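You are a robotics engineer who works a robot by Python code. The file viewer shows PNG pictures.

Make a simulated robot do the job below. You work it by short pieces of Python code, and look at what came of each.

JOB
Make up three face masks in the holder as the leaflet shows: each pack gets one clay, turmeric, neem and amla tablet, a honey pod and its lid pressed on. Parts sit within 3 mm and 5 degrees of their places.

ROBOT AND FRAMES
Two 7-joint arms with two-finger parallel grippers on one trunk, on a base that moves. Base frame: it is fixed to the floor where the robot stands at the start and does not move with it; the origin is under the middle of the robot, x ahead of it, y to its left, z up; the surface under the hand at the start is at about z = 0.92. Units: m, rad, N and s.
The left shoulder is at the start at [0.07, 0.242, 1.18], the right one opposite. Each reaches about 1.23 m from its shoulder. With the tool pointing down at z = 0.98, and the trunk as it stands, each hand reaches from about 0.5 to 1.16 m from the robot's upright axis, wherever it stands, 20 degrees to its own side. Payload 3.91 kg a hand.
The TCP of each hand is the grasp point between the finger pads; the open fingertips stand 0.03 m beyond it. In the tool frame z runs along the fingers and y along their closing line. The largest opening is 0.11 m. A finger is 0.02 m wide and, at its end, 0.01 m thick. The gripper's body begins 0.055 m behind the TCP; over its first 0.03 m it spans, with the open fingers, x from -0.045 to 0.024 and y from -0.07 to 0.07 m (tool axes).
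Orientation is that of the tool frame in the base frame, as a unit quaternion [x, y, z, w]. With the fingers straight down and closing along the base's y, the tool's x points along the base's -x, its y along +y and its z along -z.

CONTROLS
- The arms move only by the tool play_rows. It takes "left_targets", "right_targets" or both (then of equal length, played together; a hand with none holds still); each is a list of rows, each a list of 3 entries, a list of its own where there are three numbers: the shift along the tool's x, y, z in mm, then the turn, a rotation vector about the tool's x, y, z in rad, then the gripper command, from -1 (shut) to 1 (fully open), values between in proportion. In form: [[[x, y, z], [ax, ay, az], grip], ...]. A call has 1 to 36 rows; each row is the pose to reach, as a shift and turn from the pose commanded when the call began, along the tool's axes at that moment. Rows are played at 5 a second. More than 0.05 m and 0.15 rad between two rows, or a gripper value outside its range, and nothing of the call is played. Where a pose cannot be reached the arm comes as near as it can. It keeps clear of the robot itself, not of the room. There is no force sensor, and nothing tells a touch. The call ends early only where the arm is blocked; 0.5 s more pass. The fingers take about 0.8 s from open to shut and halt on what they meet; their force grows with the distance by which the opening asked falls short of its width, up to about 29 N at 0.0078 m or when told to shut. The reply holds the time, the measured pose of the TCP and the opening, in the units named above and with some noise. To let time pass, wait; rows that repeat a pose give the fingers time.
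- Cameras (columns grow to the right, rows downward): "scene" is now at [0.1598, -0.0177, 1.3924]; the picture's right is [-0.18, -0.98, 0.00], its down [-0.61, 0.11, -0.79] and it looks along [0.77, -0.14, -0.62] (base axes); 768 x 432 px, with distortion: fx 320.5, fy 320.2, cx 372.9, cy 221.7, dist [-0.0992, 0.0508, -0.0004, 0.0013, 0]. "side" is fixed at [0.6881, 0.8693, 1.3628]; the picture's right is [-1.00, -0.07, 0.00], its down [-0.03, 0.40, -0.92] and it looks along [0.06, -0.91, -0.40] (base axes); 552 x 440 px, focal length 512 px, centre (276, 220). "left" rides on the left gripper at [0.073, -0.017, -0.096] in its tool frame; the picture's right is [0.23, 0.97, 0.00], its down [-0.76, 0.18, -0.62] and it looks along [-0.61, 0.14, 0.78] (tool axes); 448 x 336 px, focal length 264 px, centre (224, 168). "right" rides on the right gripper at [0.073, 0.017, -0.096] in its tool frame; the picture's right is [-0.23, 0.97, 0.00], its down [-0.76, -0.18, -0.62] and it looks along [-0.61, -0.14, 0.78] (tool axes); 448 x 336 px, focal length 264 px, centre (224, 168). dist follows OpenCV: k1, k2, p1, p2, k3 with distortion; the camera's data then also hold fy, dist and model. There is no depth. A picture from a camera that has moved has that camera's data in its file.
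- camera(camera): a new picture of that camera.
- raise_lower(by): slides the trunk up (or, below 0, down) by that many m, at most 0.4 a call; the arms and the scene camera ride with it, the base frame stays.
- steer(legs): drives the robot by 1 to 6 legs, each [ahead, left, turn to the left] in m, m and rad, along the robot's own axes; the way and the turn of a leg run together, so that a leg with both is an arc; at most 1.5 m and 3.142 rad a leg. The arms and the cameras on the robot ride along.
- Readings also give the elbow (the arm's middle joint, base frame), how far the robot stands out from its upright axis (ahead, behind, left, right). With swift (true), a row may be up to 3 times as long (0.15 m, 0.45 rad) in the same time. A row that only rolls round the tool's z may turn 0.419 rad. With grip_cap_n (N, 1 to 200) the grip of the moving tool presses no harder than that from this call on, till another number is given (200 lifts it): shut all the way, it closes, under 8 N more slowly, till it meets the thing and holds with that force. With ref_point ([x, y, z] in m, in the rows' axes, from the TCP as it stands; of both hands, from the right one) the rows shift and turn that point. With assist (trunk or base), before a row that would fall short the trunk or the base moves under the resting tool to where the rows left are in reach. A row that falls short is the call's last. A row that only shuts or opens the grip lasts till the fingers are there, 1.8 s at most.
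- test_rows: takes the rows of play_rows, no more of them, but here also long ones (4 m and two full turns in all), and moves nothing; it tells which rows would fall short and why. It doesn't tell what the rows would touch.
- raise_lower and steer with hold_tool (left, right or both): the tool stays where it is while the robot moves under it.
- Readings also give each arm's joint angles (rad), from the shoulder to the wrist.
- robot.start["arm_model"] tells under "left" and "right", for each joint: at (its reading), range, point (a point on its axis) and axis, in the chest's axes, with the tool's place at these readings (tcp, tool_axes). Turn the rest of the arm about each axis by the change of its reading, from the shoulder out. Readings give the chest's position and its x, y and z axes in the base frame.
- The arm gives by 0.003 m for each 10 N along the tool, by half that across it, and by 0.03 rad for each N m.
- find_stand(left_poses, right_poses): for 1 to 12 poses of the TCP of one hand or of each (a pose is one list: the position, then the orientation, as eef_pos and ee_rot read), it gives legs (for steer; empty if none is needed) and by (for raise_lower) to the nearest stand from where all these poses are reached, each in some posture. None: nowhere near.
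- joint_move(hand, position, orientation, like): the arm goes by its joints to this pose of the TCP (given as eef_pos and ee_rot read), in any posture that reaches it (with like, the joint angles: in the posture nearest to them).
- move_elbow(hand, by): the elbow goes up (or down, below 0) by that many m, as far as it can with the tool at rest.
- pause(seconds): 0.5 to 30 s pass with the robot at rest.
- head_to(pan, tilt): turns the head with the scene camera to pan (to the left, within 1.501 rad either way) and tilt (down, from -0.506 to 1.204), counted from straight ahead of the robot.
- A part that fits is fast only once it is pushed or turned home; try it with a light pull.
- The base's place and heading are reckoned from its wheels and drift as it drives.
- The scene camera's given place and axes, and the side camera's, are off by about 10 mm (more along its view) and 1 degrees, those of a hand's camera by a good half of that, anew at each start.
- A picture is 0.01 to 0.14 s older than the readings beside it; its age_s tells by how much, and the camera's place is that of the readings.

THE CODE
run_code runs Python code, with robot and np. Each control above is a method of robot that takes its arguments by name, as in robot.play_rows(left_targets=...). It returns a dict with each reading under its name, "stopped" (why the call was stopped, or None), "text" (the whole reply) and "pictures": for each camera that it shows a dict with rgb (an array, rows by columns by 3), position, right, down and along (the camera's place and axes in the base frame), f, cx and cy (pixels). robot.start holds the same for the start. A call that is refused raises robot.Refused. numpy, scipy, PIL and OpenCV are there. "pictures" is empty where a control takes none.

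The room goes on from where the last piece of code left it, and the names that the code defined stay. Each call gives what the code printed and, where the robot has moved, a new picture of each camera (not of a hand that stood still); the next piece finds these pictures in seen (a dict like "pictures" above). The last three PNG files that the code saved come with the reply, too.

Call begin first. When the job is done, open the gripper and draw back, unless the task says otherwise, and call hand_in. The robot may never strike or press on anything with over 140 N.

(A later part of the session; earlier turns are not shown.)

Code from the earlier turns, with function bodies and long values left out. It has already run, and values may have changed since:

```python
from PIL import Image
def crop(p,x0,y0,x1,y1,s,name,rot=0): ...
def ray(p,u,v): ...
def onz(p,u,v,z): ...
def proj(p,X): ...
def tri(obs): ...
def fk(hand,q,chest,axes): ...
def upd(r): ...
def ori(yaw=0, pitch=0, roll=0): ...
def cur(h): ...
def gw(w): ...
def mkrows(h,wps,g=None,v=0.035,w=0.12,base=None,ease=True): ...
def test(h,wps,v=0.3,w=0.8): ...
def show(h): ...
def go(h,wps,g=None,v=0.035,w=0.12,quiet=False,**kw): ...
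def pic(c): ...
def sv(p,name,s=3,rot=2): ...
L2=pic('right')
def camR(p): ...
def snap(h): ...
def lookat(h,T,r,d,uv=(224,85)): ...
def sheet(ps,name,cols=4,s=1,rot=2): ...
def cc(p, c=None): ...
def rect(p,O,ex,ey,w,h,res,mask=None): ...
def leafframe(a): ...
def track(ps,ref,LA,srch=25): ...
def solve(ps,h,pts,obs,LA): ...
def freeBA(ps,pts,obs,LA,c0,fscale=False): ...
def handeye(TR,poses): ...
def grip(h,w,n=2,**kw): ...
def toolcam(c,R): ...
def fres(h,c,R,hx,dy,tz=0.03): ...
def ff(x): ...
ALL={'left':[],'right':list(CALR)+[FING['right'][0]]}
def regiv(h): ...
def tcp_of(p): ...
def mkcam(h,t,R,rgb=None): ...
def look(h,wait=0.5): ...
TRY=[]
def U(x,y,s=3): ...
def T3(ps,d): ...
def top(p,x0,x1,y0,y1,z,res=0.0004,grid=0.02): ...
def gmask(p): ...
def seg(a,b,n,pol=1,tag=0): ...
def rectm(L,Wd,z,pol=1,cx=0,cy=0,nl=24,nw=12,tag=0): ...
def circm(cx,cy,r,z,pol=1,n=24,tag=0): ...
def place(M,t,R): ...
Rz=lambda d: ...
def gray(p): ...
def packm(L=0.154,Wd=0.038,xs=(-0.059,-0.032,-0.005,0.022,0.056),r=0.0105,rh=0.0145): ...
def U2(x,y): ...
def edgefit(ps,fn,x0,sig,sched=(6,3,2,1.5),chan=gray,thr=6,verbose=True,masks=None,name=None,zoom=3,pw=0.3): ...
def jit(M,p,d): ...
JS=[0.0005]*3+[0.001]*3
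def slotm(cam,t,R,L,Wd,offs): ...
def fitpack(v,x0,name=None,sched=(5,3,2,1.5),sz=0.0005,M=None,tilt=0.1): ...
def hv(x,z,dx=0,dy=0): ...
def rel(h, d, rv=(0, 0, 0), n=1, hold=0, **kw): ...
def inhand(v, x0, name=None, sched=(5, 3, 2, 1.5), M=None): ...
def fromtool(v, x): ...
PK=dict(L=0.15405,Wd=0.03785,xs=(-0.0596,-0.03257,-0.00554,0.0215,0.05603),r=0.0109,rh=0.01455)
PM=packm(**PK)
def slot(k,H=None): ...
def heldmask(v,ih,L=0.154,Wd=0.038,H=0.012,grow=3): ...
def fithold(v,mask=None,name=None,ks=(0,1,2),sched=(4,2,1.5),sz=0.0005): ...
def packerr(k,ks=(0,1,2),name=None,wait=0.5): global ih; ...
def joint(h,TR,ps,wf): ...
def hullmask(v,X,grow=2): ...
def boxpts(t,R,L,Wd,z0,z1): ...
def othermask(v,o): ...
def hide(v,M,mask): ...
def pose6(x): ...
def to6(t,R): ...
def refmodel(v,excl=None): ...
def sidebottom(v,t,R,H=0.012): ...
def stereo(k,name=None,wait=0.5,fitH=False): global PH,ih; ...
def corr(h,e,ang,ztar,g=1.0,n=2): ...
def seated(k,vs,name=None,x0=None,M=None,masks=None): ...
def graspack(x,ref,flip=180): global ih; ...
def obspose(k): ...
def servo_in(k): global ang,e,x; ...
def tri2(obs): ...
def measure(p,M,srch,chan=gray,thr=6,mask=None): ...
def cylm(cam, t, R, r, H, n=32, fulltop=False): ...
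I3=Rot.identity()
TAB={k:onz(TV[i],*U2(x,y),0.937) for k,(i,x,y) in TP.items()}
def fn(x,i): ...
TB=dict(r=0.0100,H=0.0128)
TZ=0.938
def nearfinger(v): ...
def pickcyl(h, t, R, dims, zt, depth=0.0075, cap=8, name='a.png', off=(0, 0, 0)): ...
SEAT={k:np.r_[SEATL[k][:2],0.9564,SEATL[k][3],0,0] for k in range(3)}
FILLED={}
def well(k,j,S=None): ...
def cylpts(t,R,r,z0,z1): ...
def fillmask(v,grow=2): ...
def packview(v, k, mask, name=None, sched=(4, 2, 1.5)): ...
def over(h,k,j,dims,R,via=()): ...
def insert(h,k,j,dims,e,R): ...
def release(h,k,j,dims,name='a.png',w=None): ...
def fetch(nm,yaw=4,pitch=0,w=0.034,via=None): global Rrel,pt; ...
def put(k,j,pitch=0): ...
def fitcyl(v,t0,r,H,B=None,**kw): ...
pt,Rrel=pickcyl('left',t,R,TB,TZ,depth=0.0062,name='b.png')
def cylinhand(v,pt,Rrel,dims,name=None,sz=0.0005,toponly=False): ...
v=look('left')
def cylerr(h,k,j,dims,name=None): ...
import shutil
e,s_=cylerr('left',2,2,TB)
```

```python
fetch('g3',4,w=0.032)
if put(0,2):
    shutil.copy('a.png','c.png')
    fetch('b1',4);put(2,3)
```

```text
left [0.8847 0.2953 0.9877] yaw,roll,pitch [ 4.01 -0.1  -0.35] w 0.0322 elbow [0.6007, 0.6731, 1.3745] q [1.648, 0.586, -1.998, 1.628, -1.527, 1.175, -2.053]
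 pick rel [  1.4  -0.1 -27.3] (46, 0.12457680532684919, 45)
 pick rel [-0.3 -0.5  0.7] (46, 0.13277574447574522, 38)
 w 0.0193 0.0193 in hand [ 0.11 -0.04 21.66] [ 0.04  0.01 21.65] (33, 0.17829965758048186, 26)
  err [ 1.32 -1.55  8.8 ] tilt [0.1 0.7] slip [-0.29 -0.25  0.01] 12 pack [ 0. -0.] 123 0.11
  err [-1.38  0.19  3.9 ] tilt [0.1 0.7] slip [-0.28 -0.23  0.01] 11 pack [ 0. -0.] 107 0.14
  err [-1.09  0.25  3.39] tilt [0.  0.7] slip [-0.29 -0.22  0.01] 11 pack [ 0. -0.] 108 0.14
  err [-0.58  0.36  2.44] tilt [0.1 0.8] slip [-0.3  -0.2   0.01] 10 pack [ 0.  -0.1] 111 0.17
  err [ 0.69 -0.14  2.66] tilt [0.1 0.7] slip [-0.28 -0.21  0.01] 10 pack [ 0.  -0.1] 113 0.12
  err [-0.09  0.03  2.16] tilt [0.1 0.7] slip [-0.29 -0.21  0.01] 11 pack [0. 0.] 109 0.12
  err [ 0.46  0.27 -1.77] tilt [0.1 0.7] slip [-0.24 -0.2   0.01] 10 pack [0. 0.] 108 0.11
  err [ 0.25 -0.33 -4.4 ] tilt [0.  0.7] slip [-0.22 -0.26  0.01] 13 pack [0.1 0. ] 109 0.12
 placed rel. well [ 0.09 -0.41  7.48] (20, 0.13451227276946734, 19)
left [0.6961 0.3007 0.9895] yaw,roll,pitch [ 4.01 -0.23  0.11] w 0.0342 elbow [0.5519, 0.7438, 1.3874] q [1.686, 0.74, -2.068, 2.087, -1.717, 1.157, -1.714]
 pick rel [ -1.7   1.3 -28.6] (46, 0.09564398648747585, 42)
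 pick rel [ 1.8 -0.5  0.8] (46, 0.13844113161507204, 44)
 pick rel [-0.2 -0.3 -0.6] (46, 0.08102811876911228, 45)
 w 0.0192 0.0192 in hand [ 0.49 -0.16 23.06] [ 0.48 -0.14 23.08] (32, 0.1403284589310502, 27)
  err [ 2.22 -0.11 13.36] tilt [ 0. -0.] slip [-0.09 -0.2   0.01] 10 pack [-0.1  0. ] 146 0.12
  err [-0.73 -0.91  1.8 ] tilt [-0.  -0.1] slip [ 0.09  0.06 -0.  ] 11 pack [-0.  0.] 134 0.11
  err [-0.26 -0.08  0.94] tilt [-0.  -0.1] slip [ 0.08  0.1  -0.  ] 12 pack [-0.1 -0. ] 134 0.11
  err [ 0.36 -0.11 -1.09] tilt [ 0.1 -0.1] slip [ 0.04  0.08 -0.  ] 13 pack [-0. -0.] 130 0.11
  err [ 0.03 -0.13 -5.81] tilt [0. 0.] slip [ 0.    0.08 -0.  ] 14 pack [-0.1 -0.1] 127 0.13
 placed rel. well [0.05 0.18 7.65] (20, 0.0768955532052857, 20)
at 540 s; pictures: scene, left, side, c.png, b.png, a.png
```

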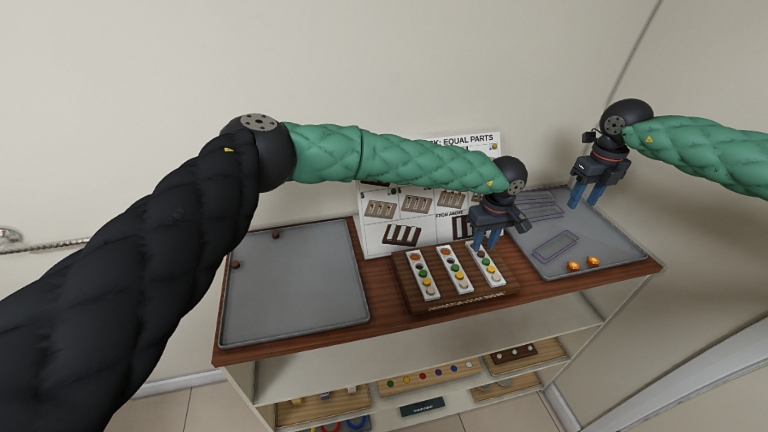

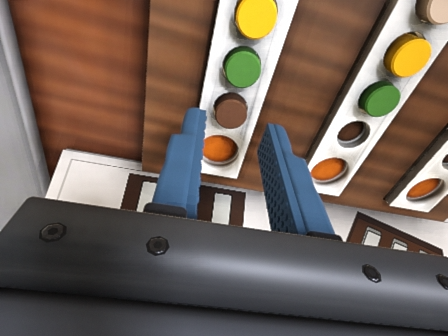

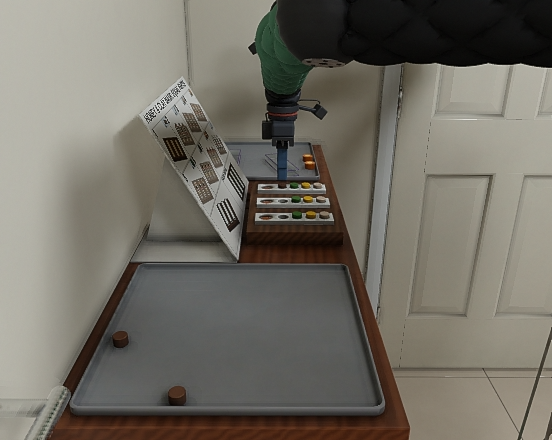

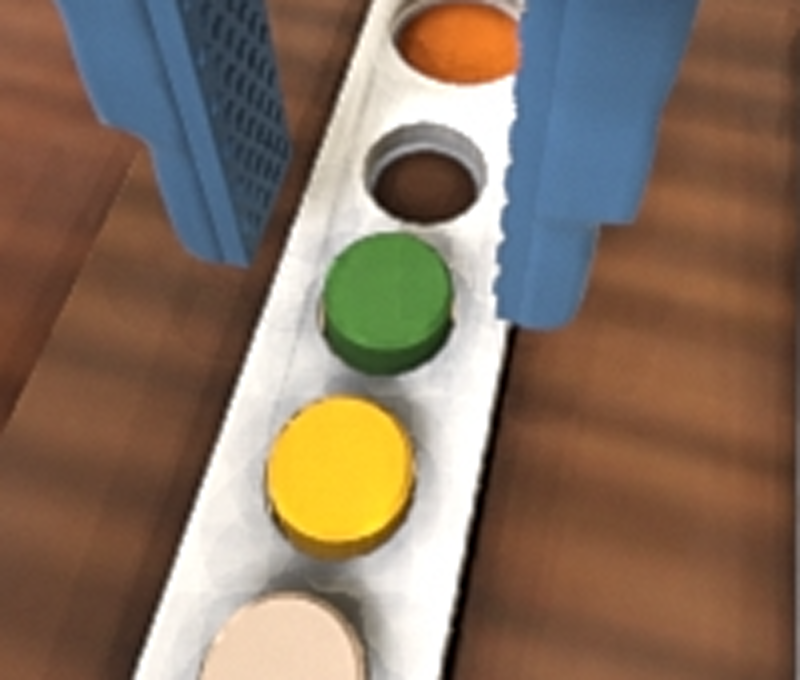

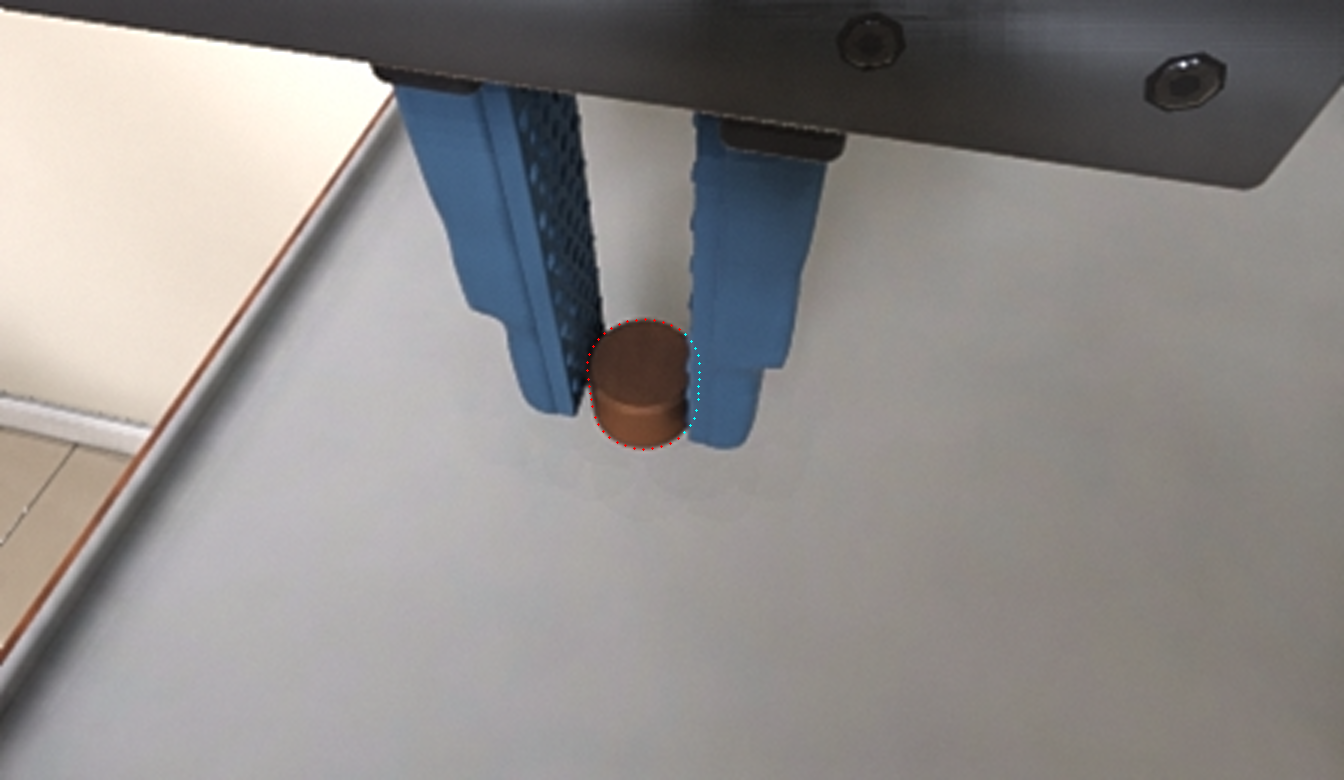

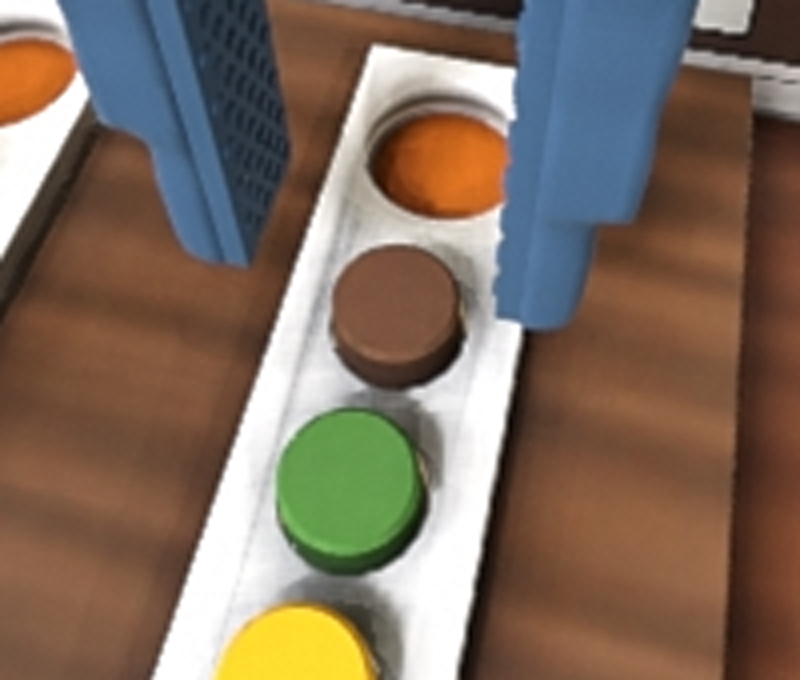

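```python
fetch('b2',94,w=0.032,via=[([0.76,0.33,1.05],ori(90))]);put(1,3)
```

```text
left [0.8223 0.4109 0.9896] yaw,roll,pitch [93.81  0.17 -0.16] w 0.0321 elbow [0.5244, 0.7721, 1.3865] q [1.707, 0.81, -2.075, 1.81, -1.574, 1.15, -0.529]
 pick rel [ -0.    0.1 -28.9] (42, 0.14992923731802787, 36)
 pick rel [-0.7 -0.6 -0.8] (36, 0.16454332072451056, 32)
 w 0.0191 0.0191 in hand [ 0.05  0.09 23.29] [ 0.09  0.07 23.31] (33, 0.09134331716255892, 33)
  err [3.45 0.54 9.71] tilt [0.3 0.1] slip [-0.27 -0.07  0.  ] 9 pack [-0.   0.4] 161 0.25
  err [ 0.71 -0.21  2.89] tilt [0.3 0.1] slip [-0.2  -0.14  0.01] 11 pack [-0.1  0.4] 158 0.18
  err [0.33 0.07 1.94] tilt [0.3 0.1] slip [-0.25 -0.14  0.01] 9 pack [-0.1  0.4] 153 0.24
  err [ 0.38  0.07 -1.08] tilt [0.2 0.1] slip [-0.15 -0.18  0.01] 10 pack [-0.1  0.4] 152 0.25
  err [ 0.6   0.15 -6.45] tilt [0.2 0.1] slip [-0.34 -0.1   0.  ] 12 pack [-0.1  0.4] 151 0.21
 placed rel. well [ 0.03 -0.42  6.6 ] (20, 0.07006714806308426, 19)
at 569 s; pictures: scene, left, side, b.png, a.png
```

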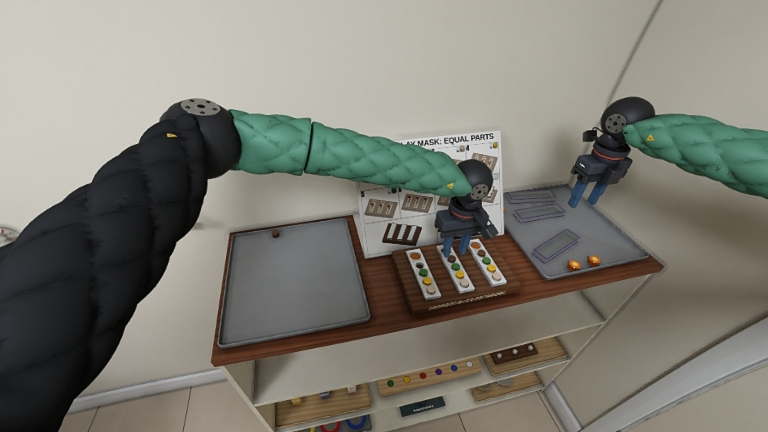

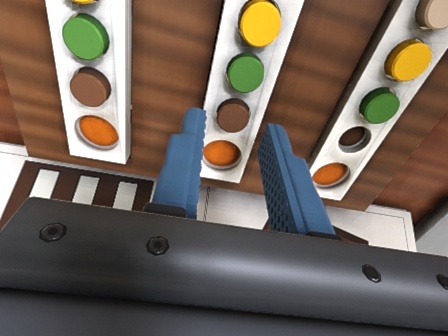

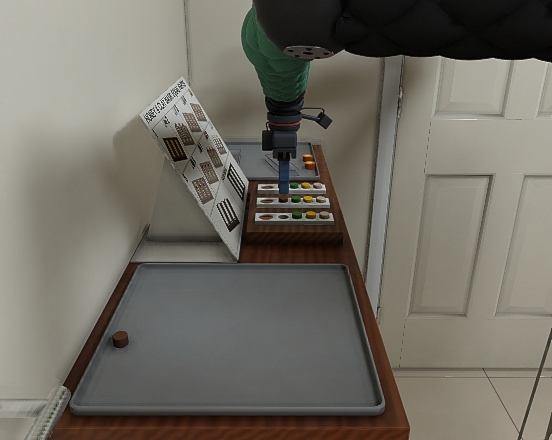

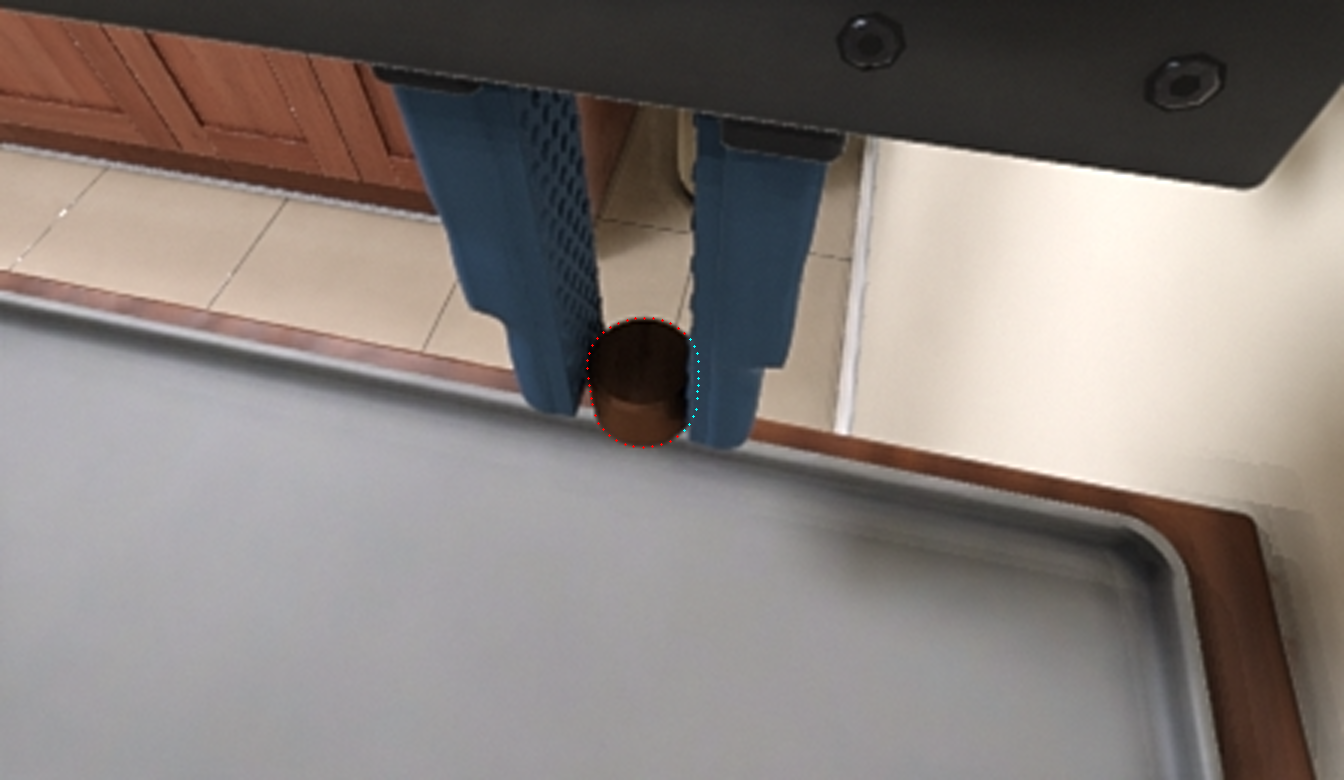

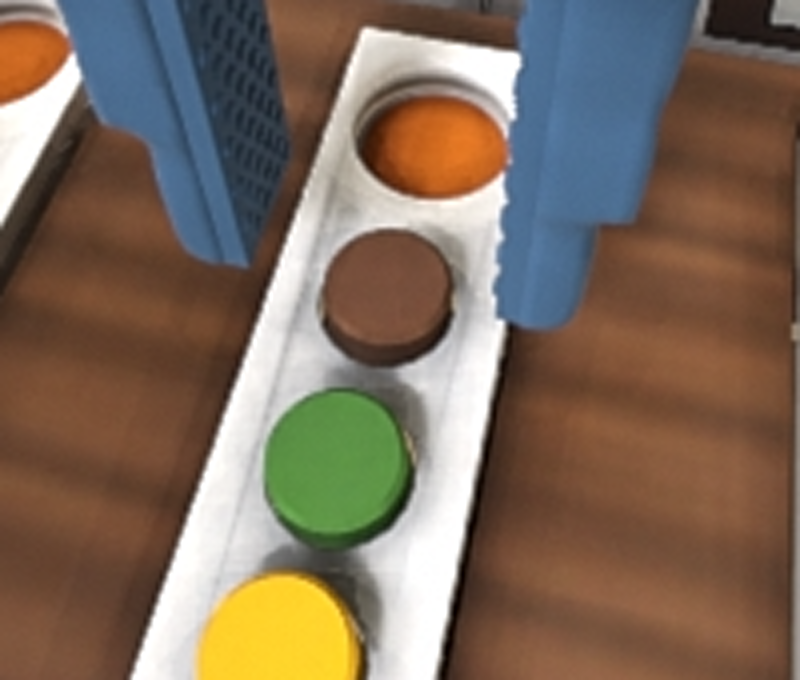

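```python
R=ori(4,12);t=TAB['b3'];hov=np.r_[t[:2],TZ]-R.apply([0,0,0.0238])
p,_=cur('left')
go('left',[(np.r_[p[:2],1.05],None),([0.70,0.15,1.05],ori(4,6)),([0.85,0.30,1.04],R)],g=gw(0.034))
go('left',[(hov+[0,0,0.028],R)],v=0.015)
pt,Rrel=pickcyl('left',t,R,TB,TZ,depth=0.0062,name='b.png')
go('left',[([0.84,0.28,1.04],None)],v=0.025)
put(0,3,12)
```

```text
left [0.8471 0.2981 1.0429] yaw,roll,pitch [ 3.91 -0.06 11.94] w 0.0342 elbow [0.5746, 0.7057, 1.4245] q [1.785, 0.654, -2.068, 1.859, -1.73, 1.103, -1.833]
left [0.9223 0.3153 0.9894] yaw,roll,pitch [ 4.01 -0.19 11.94] w 0.0342 elbow [0.5934, 0.6768, 1.3867] q [1.691, 0.6, -2.058, 1.644, -1.712, 1.047, -1.972]
 pick rel [ -7.7   3.6 -27.1] (46, 0.1303593227275536, 44)
 pick rel [ 0.3 -0.6  0.2] (44, 0.08322059740154766, 41)
 w 0.019 0.019 in hand [-0.41  0.07 23.17] [-0.43  0.04 23.17] (32, 0.09999420867067935, 28)
left [0.8399 0.281  1.0423] yaw,roll,pitch [ 4.4   0.23 12.07] w 0.019 elbow [0.5809, 0.6948, 1.4252] q [1.782, 0.63, -2.059, 1.869, -1.74, 1.117, -1.787]
  err [-0.76 -0.82  8.78] tilt [-0.3  0.4] slip [-0.06 -0.14  0.01] 9 pack [-0.   0.2] 77 0.16
  err [0.77 1.84 3.14] tilt [-0.2  0.4] slip [-0.15 -0.14  0.01] 10 pack [-0.   0.1] 76 0.18
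  err [-0.07  1.06  1.99] tilt [-0.3  0.4] slip [-0.11 -0.14  0.01] 11 pack [-0.   0.2] 77 0.15
  err [-0.94  0.34  2.48] tilt [-0.3  0.4] slip [-0.1  -0.15  0.01] 12 pack [-0.1  0.2] 80 0.14
  err [-0.53  0.46  1.67] tilt [-0.3  0.4] slip [-0.11 -0.13  0.01] 12 pack [-0.   0.1] 76 0.15
  err [ 0.84 -0.56  2.  ] tilt [-0.2  0.4] slip [-0.09 -0.14  0.01] 11 pack [-0.1  0.1] 74 0.19
  err [-0.08  0.66  1.21] tilt [-0.3  0.3] slip [-0.12 -0.13  0.01] 10 pack [-0.   0.1] 77 0.16
  err [ 0.04 -0.24  1.56] tilt [-0.3  0.4] slip [-0.07 -0.15  0.01] 11 pack [-0.   0.1] 76 0.14
  err [ 0.79 -0.31 -1.52] tilt [-0.2  0.4] slip [-0.1  -0.14  0.01] 12 pack [-0.1  0.1] 73 0.16
  err [ 0.43 -0.66 -4.24] tilt [-0.3  0.4] slip [-0.08 -0.05  0.  ] 10 pack [-0.  0.] 73 0.22
 placed rel. well [ 0.06 -0.7   6.9 ] (20, 0.07608551698102262, 20)
at 599 s; pictures: scene, left, side, b.png, a.png
```

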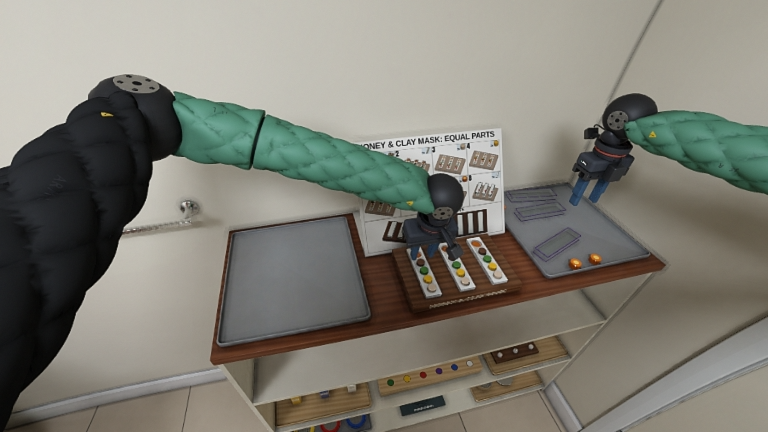

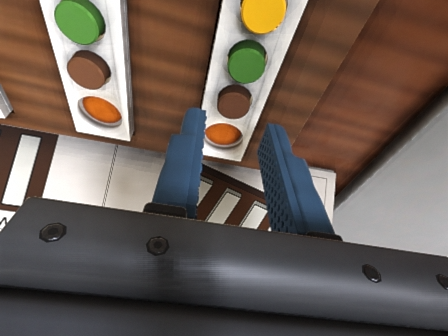

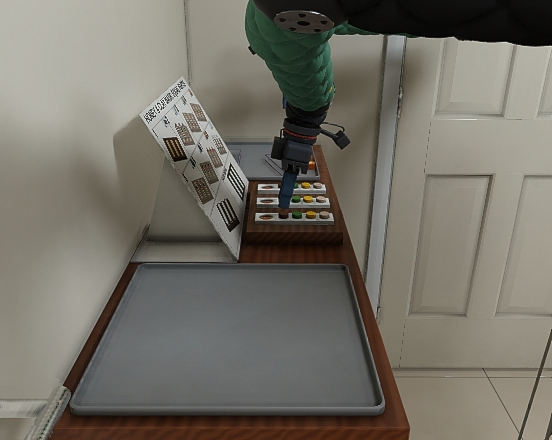

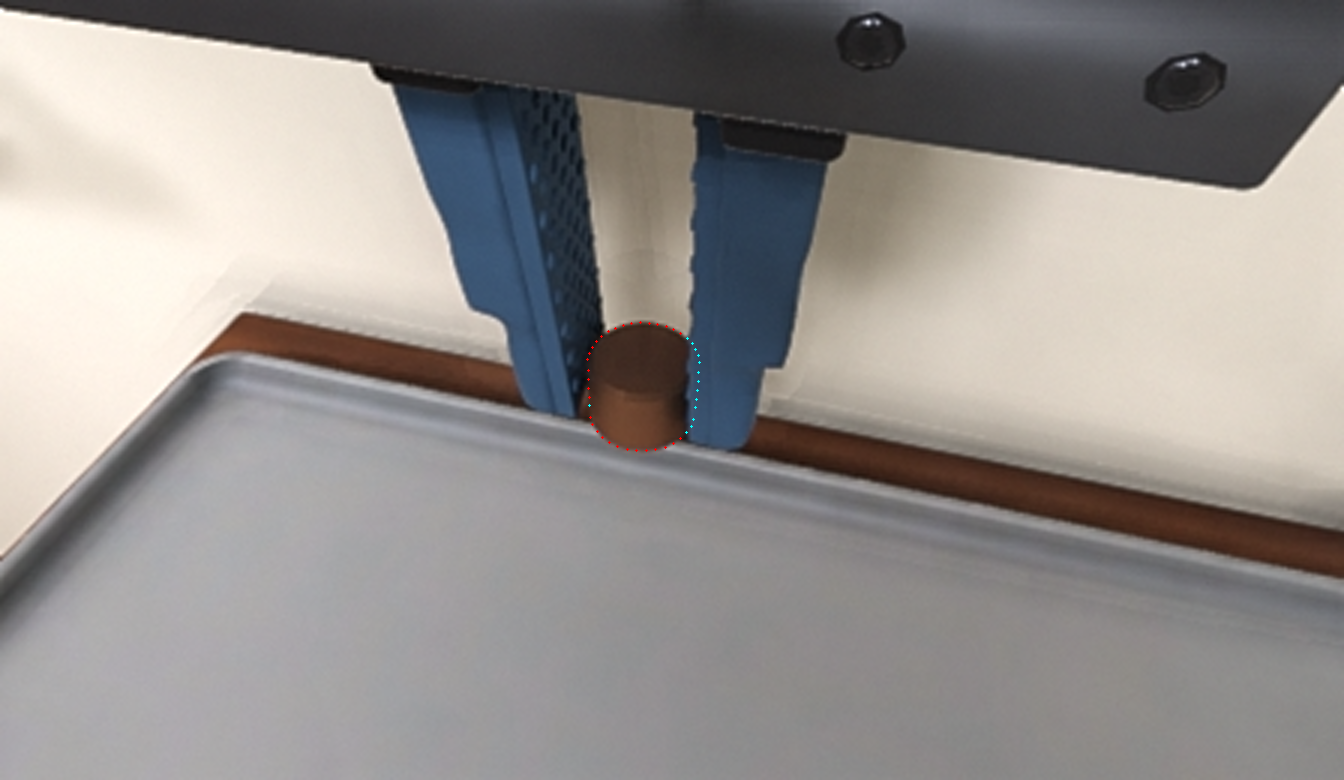

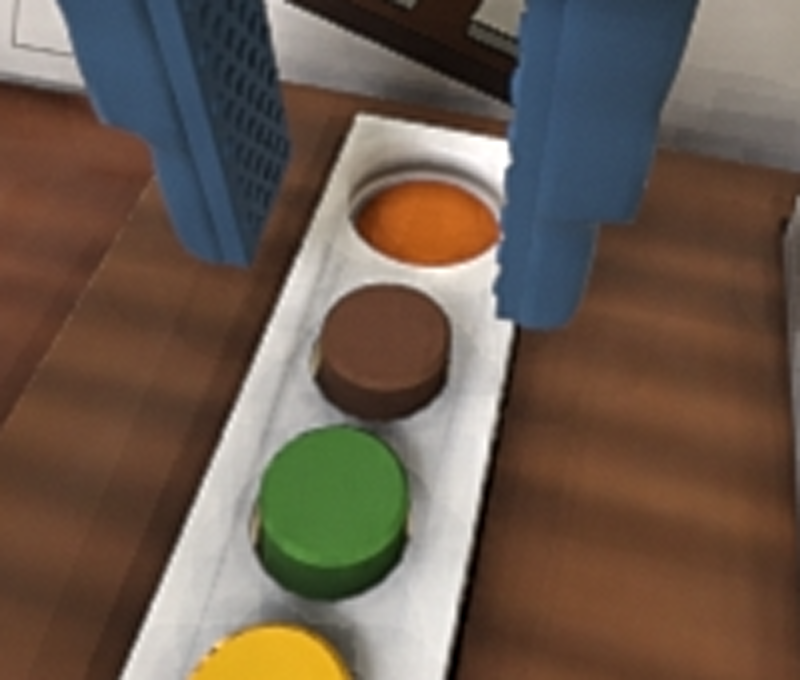

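```python
LV2=[]
p,_=cur('left')
go('left',[(np.r_[p[:2],1.06],None),([0.66,-0.14,1.08],ori(4,0))],g=1.0,quiet=True);LV2.append(look('left'))
go('left',[([0.70,-0.17,1.08],ori(70,0))],quiet=True);LV2.append(look('left'))
go('left',[([0.70,-0.11,1.09],ori(-60,0))],quiet=True);LV2.append(look('left'))
go('left',[obspose(0)]);LV2.append(look('left'))
def remap(vs,name=None,extra=None):
    fn=lambda x,i:jit(np.vstack([place(PM,*pose6(x[6*k:6*k+6])) for k in range(3)]),vs[i],x[18+6*i:][:6])
    x=edgefit(vs,fn,np.r_[SEAT[0],SEAT[1],SEAT[2],np.zeros(6*len(vs))],np.r_[([0.002]*3+[0.5]*3)*3,JS*len(vs)],sched=(3,2,1.5),pw=1,masks=[fillmask(v) for v in vs],name=name,zoom=2)
    print(x[:18].reshape(3,6));return x
x=remap(LV2);print(np.array([SEAT[k] for k in range(3)]))
SEAT={k:np.r_[x[6*k:6*k+2],0.9564,x[6*k+3],0,0] for k in range(3)};XS=x
def tops(vs,XS,keys):
    out={}
    for (k,j) in keys:
        r=FILLED[(k,j)][1];W_=well(k,j,XS[6*k:6*k+6])
        fn=lambda y,i:jit(cylm(vs[i],y,I3,r,0.001)[:20],vs[i],XS[18+6*i:][:6])
        y=edgefit(vs,fn,W_+[0,0,0.007],[0.002]*3,sched=(3,2,1.5),pw=1,verbose=False);out[(k,j)]=np.round((y-W_)*1000,1)
    for k in range(3): print(k,[out[q].tolist() for q in out if q[0]==k])
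tops(LV2,XS,sorted(FILLED))
# honey well floor
fn=lambda y,i:jit(np.vstack([place(circm(PK['xs'][4],0,y[0],-y[1],3),*pose6(XS[6*k:6*k+6])) for k in range(3)]),LV2[i],XS[18+6*i:][:6])
print('honey floor',edgefit(LV2[:3],fn,[0.013,0.004],[0.002,0.003],sched=(2,1.5,1),pw=1))
POD=dict(p1=np.array([0.679,-0.487,0.938]),p2=np.array([0.6837,-0.5512,0.938]),p3=np.array([0.933,-0.389,0.938]))
vs=[TRY[0],TRY[3]]
x=edgefit(vs,lambda x,i:jit(cylm(vs[i],x[:3],I3,x[3],x[4]),vs[i],x[5+6*i:][:6]),np.r_[POD['p2'],0.0135,0.013,np.zeros(12)],np.r_[[0.003]*5,JS*2],sched=(4,2,1.5),pw=1,name='b.png',zoom=2);print(x[:5])
sheet(LV2,'a.png',2,2)
```

```text
left [0.6726 0.0811 1.0638] yaw,roll,pitch [-77.8    0.24  25.49] w 0.1103 elbow [0.6104, 0.655, 1.3323] q [1.571, 0.553, -1.778, 2.122, -1.808, 0.962, -2.878]
n 805 med|r| 0.12 inl 733
[[ 0.7044 -0.0674  0.9568  3.9001 -0.0019  0.0636]
 [ 0.7101 -0.1525  0.9567  3.8781 -0.0233 -0.0482]
 [ 0.7161 -0.2381  0.957   4.1434 -0.1922 -0.0717]]
[[ 0.7042 -0.0676  0.9564  4.1026  0.      0.    ]
 [ 0.7097 -0.1527  0.9564  3.9863  0.      0.    ]
 [ 0.7161 -0.2377  0.9564  4.1238  0.      0.    ]]
0 [[-0.4, -1.0, 7.6], [-0.4, -0.9, 7.2], [0.4, -0.3, 7.0], [0.0, -0.7, 6.8]]
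1 [[-0.0, 0.6, 7.8], [0.7, 0.1, 7.4], [-0.7, -0.2, 7.3], [-0.4, -0.6, 6.8]]
2 [[-0.2, 0.2, 8.1], [0.3, 0.2, 7.8], [0.0, 0.7, 7.7], [-0.1, 2.3, 8.6]]
n 178 med|r| 0.52 inl 107
honey floor [0.0126 0.0034]
n 90 med|r| 0.15 inl 83
[ 0.6829 -0.5509  0.9376  0.0141  0.0134]
at 611 s; pictures: scene, left, side, b.png, a.png
```

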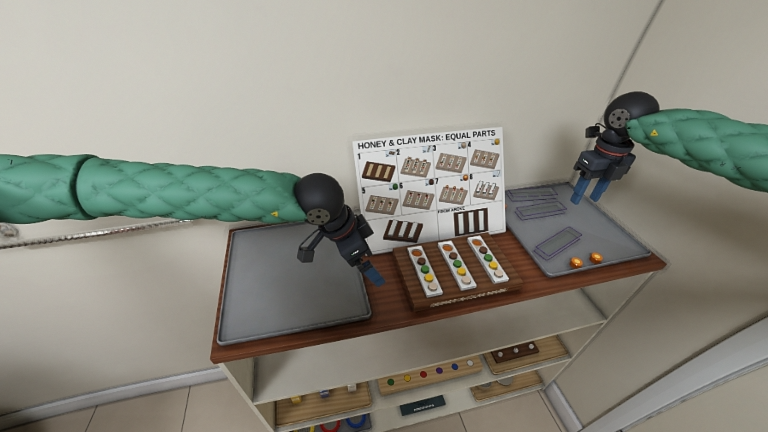

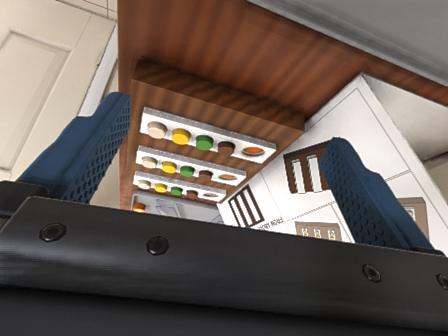

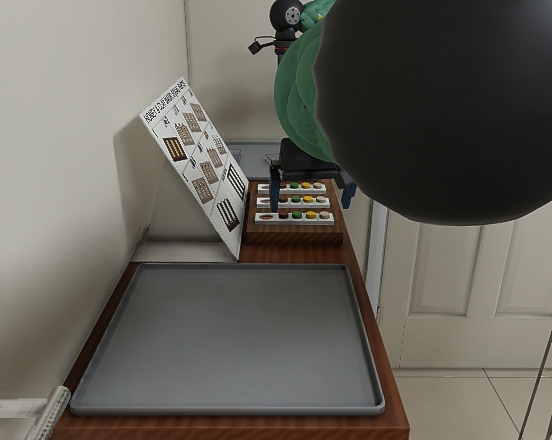

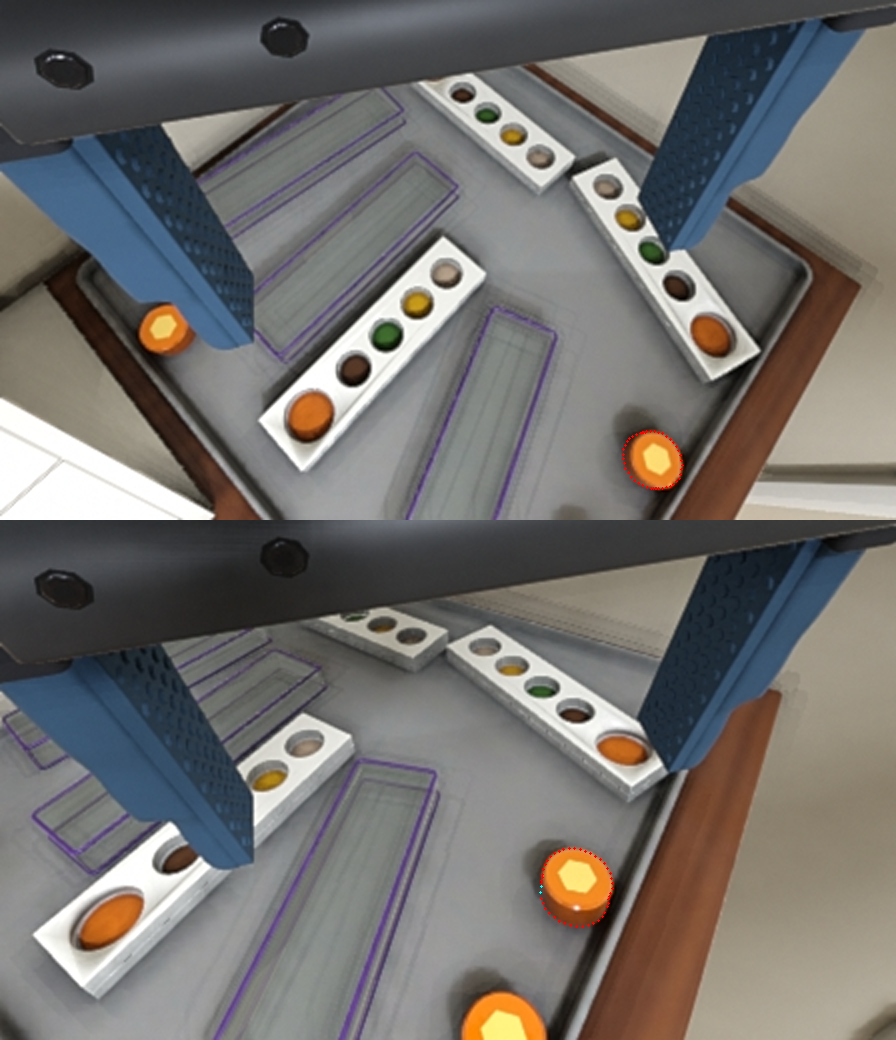

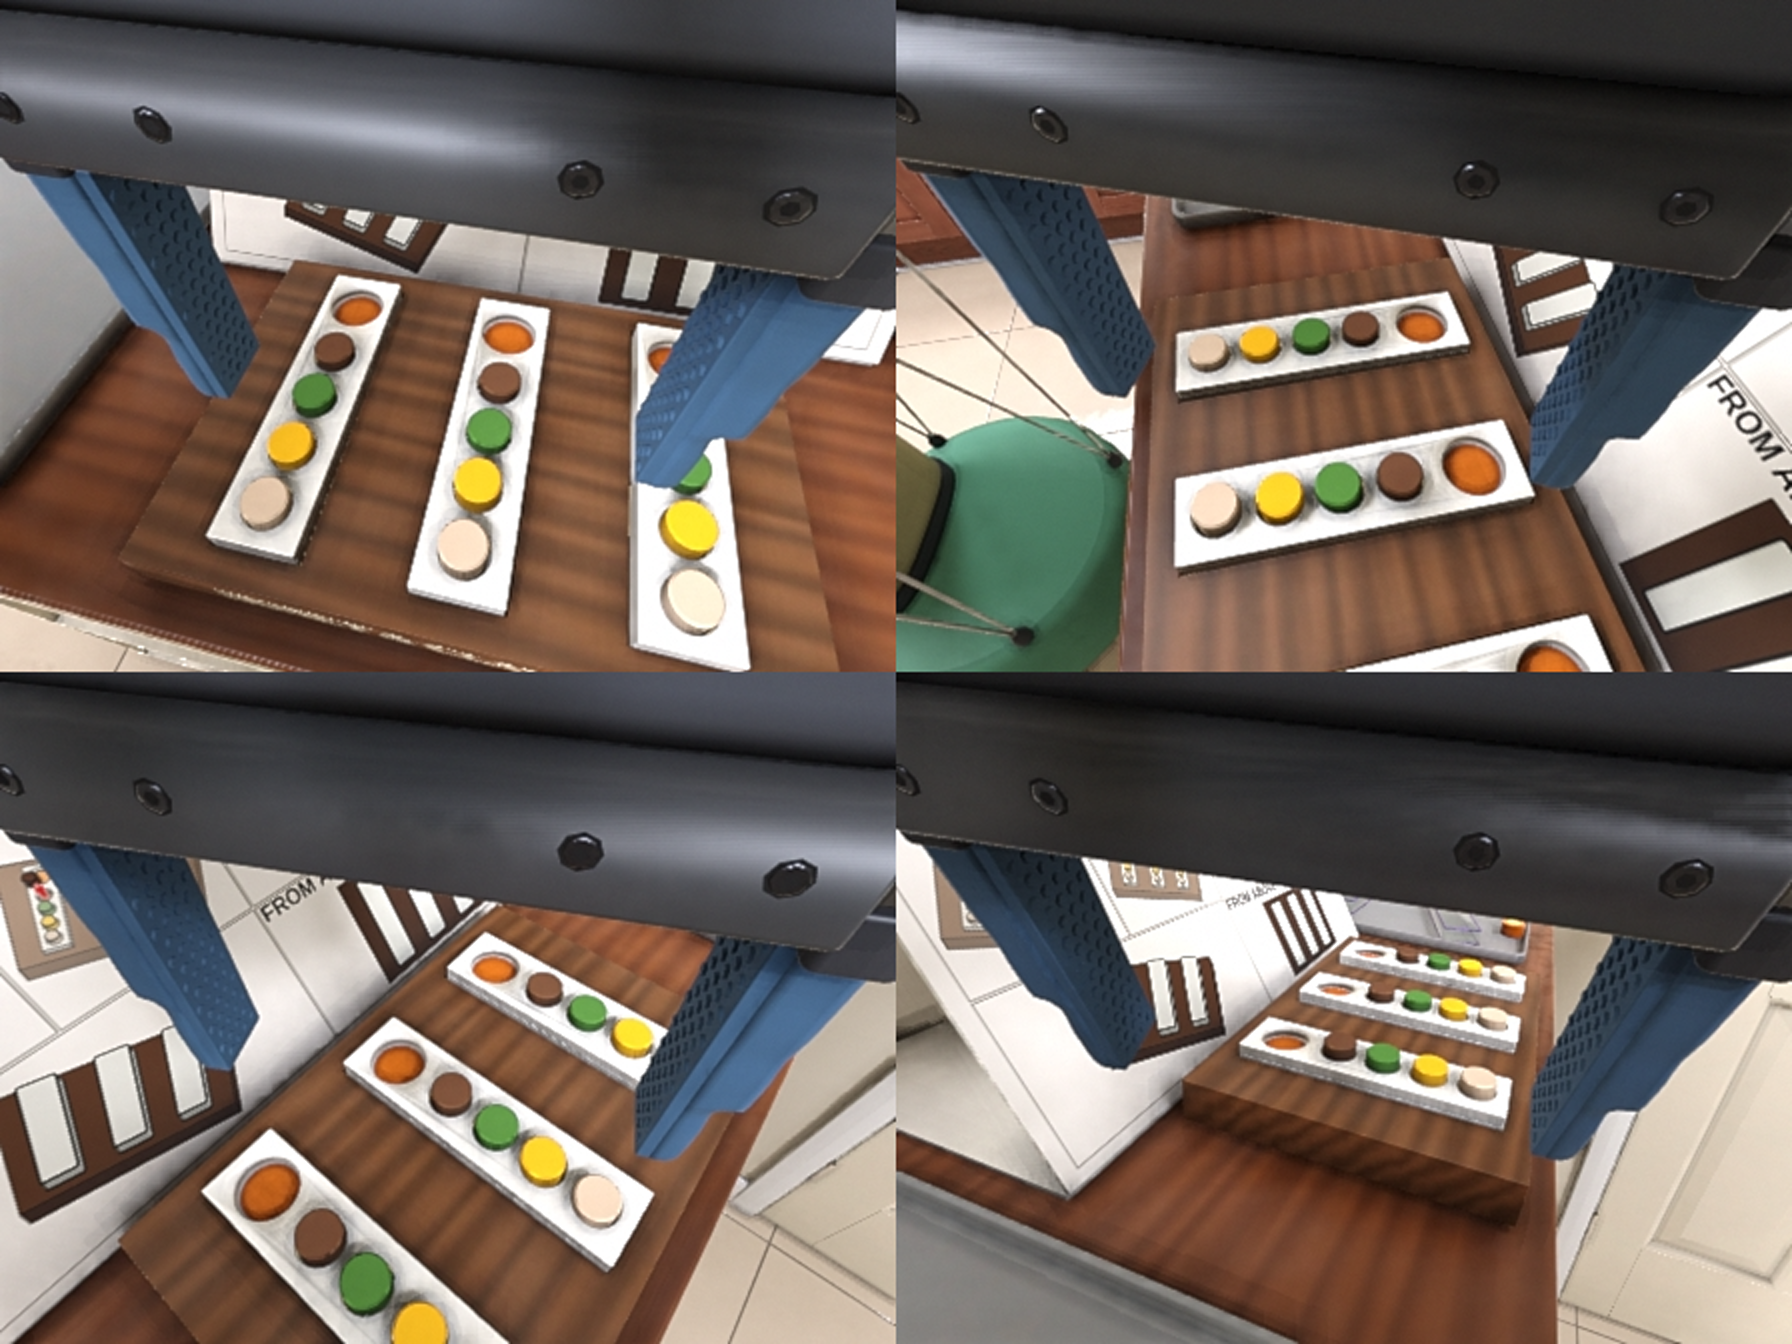

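```python
go('right',[([0.69,-0.50,1.05],ori(-176))],g=gw(0.044));PV=[look('right')]
go('right',[([0.683,-0.551,1.00],ori(-176))],v=0.02);PV.append(look('right'))
vs=PV+[TRY[0],TRY[3]]
x=edgefit(vs,lambda x,i:jit(cylm(vs[i],x[:3],I3,x[3],x[4]),vs[i],x[5+6*i:][:6]),np.r_[0.6829,-0.5509,0.9376,0.014,0.0134,np.zeros(24)],np.r_[[0.003]*5,JS*4],sched=(4,2,1.5),pw=1);print(x[:5])
sv(PV[1],'a.png');Image.fromarray(top(PV[0],0.64,0.76,-0.59,-0.43,0.938,0.00016)).save('b.png')
crop(L2,165,5,225,55,14,'c.png',2)
```

```text
right [ 0.6903 -0.5028  1.0491] yaw,roll,pitch [-175.76    0.11    0.  ] w 0.0436 elbow [0.1974, -0.6216, 1.3182] q [1.058, 1.508, -1.211, 1.836, -1.651, 1.428, 0.258]
right [ 0.6852 -0.5525  0.9998] yaw,roll,pitch [-176.22    0.11    0.  ] w 0.0436 elbow [0.1961, -0.6241, 1.3144] q [0.997, 1.518, -1.237, 1.742, -1.649, 1.333, 0.168]
n 178 med|r| 0.19 inl 154
[ 0.6828 -0.5496  0.94    0.0139  0.0135]
at 615 s; pictures: scene, right, side, a.png, b.png, c.png
```

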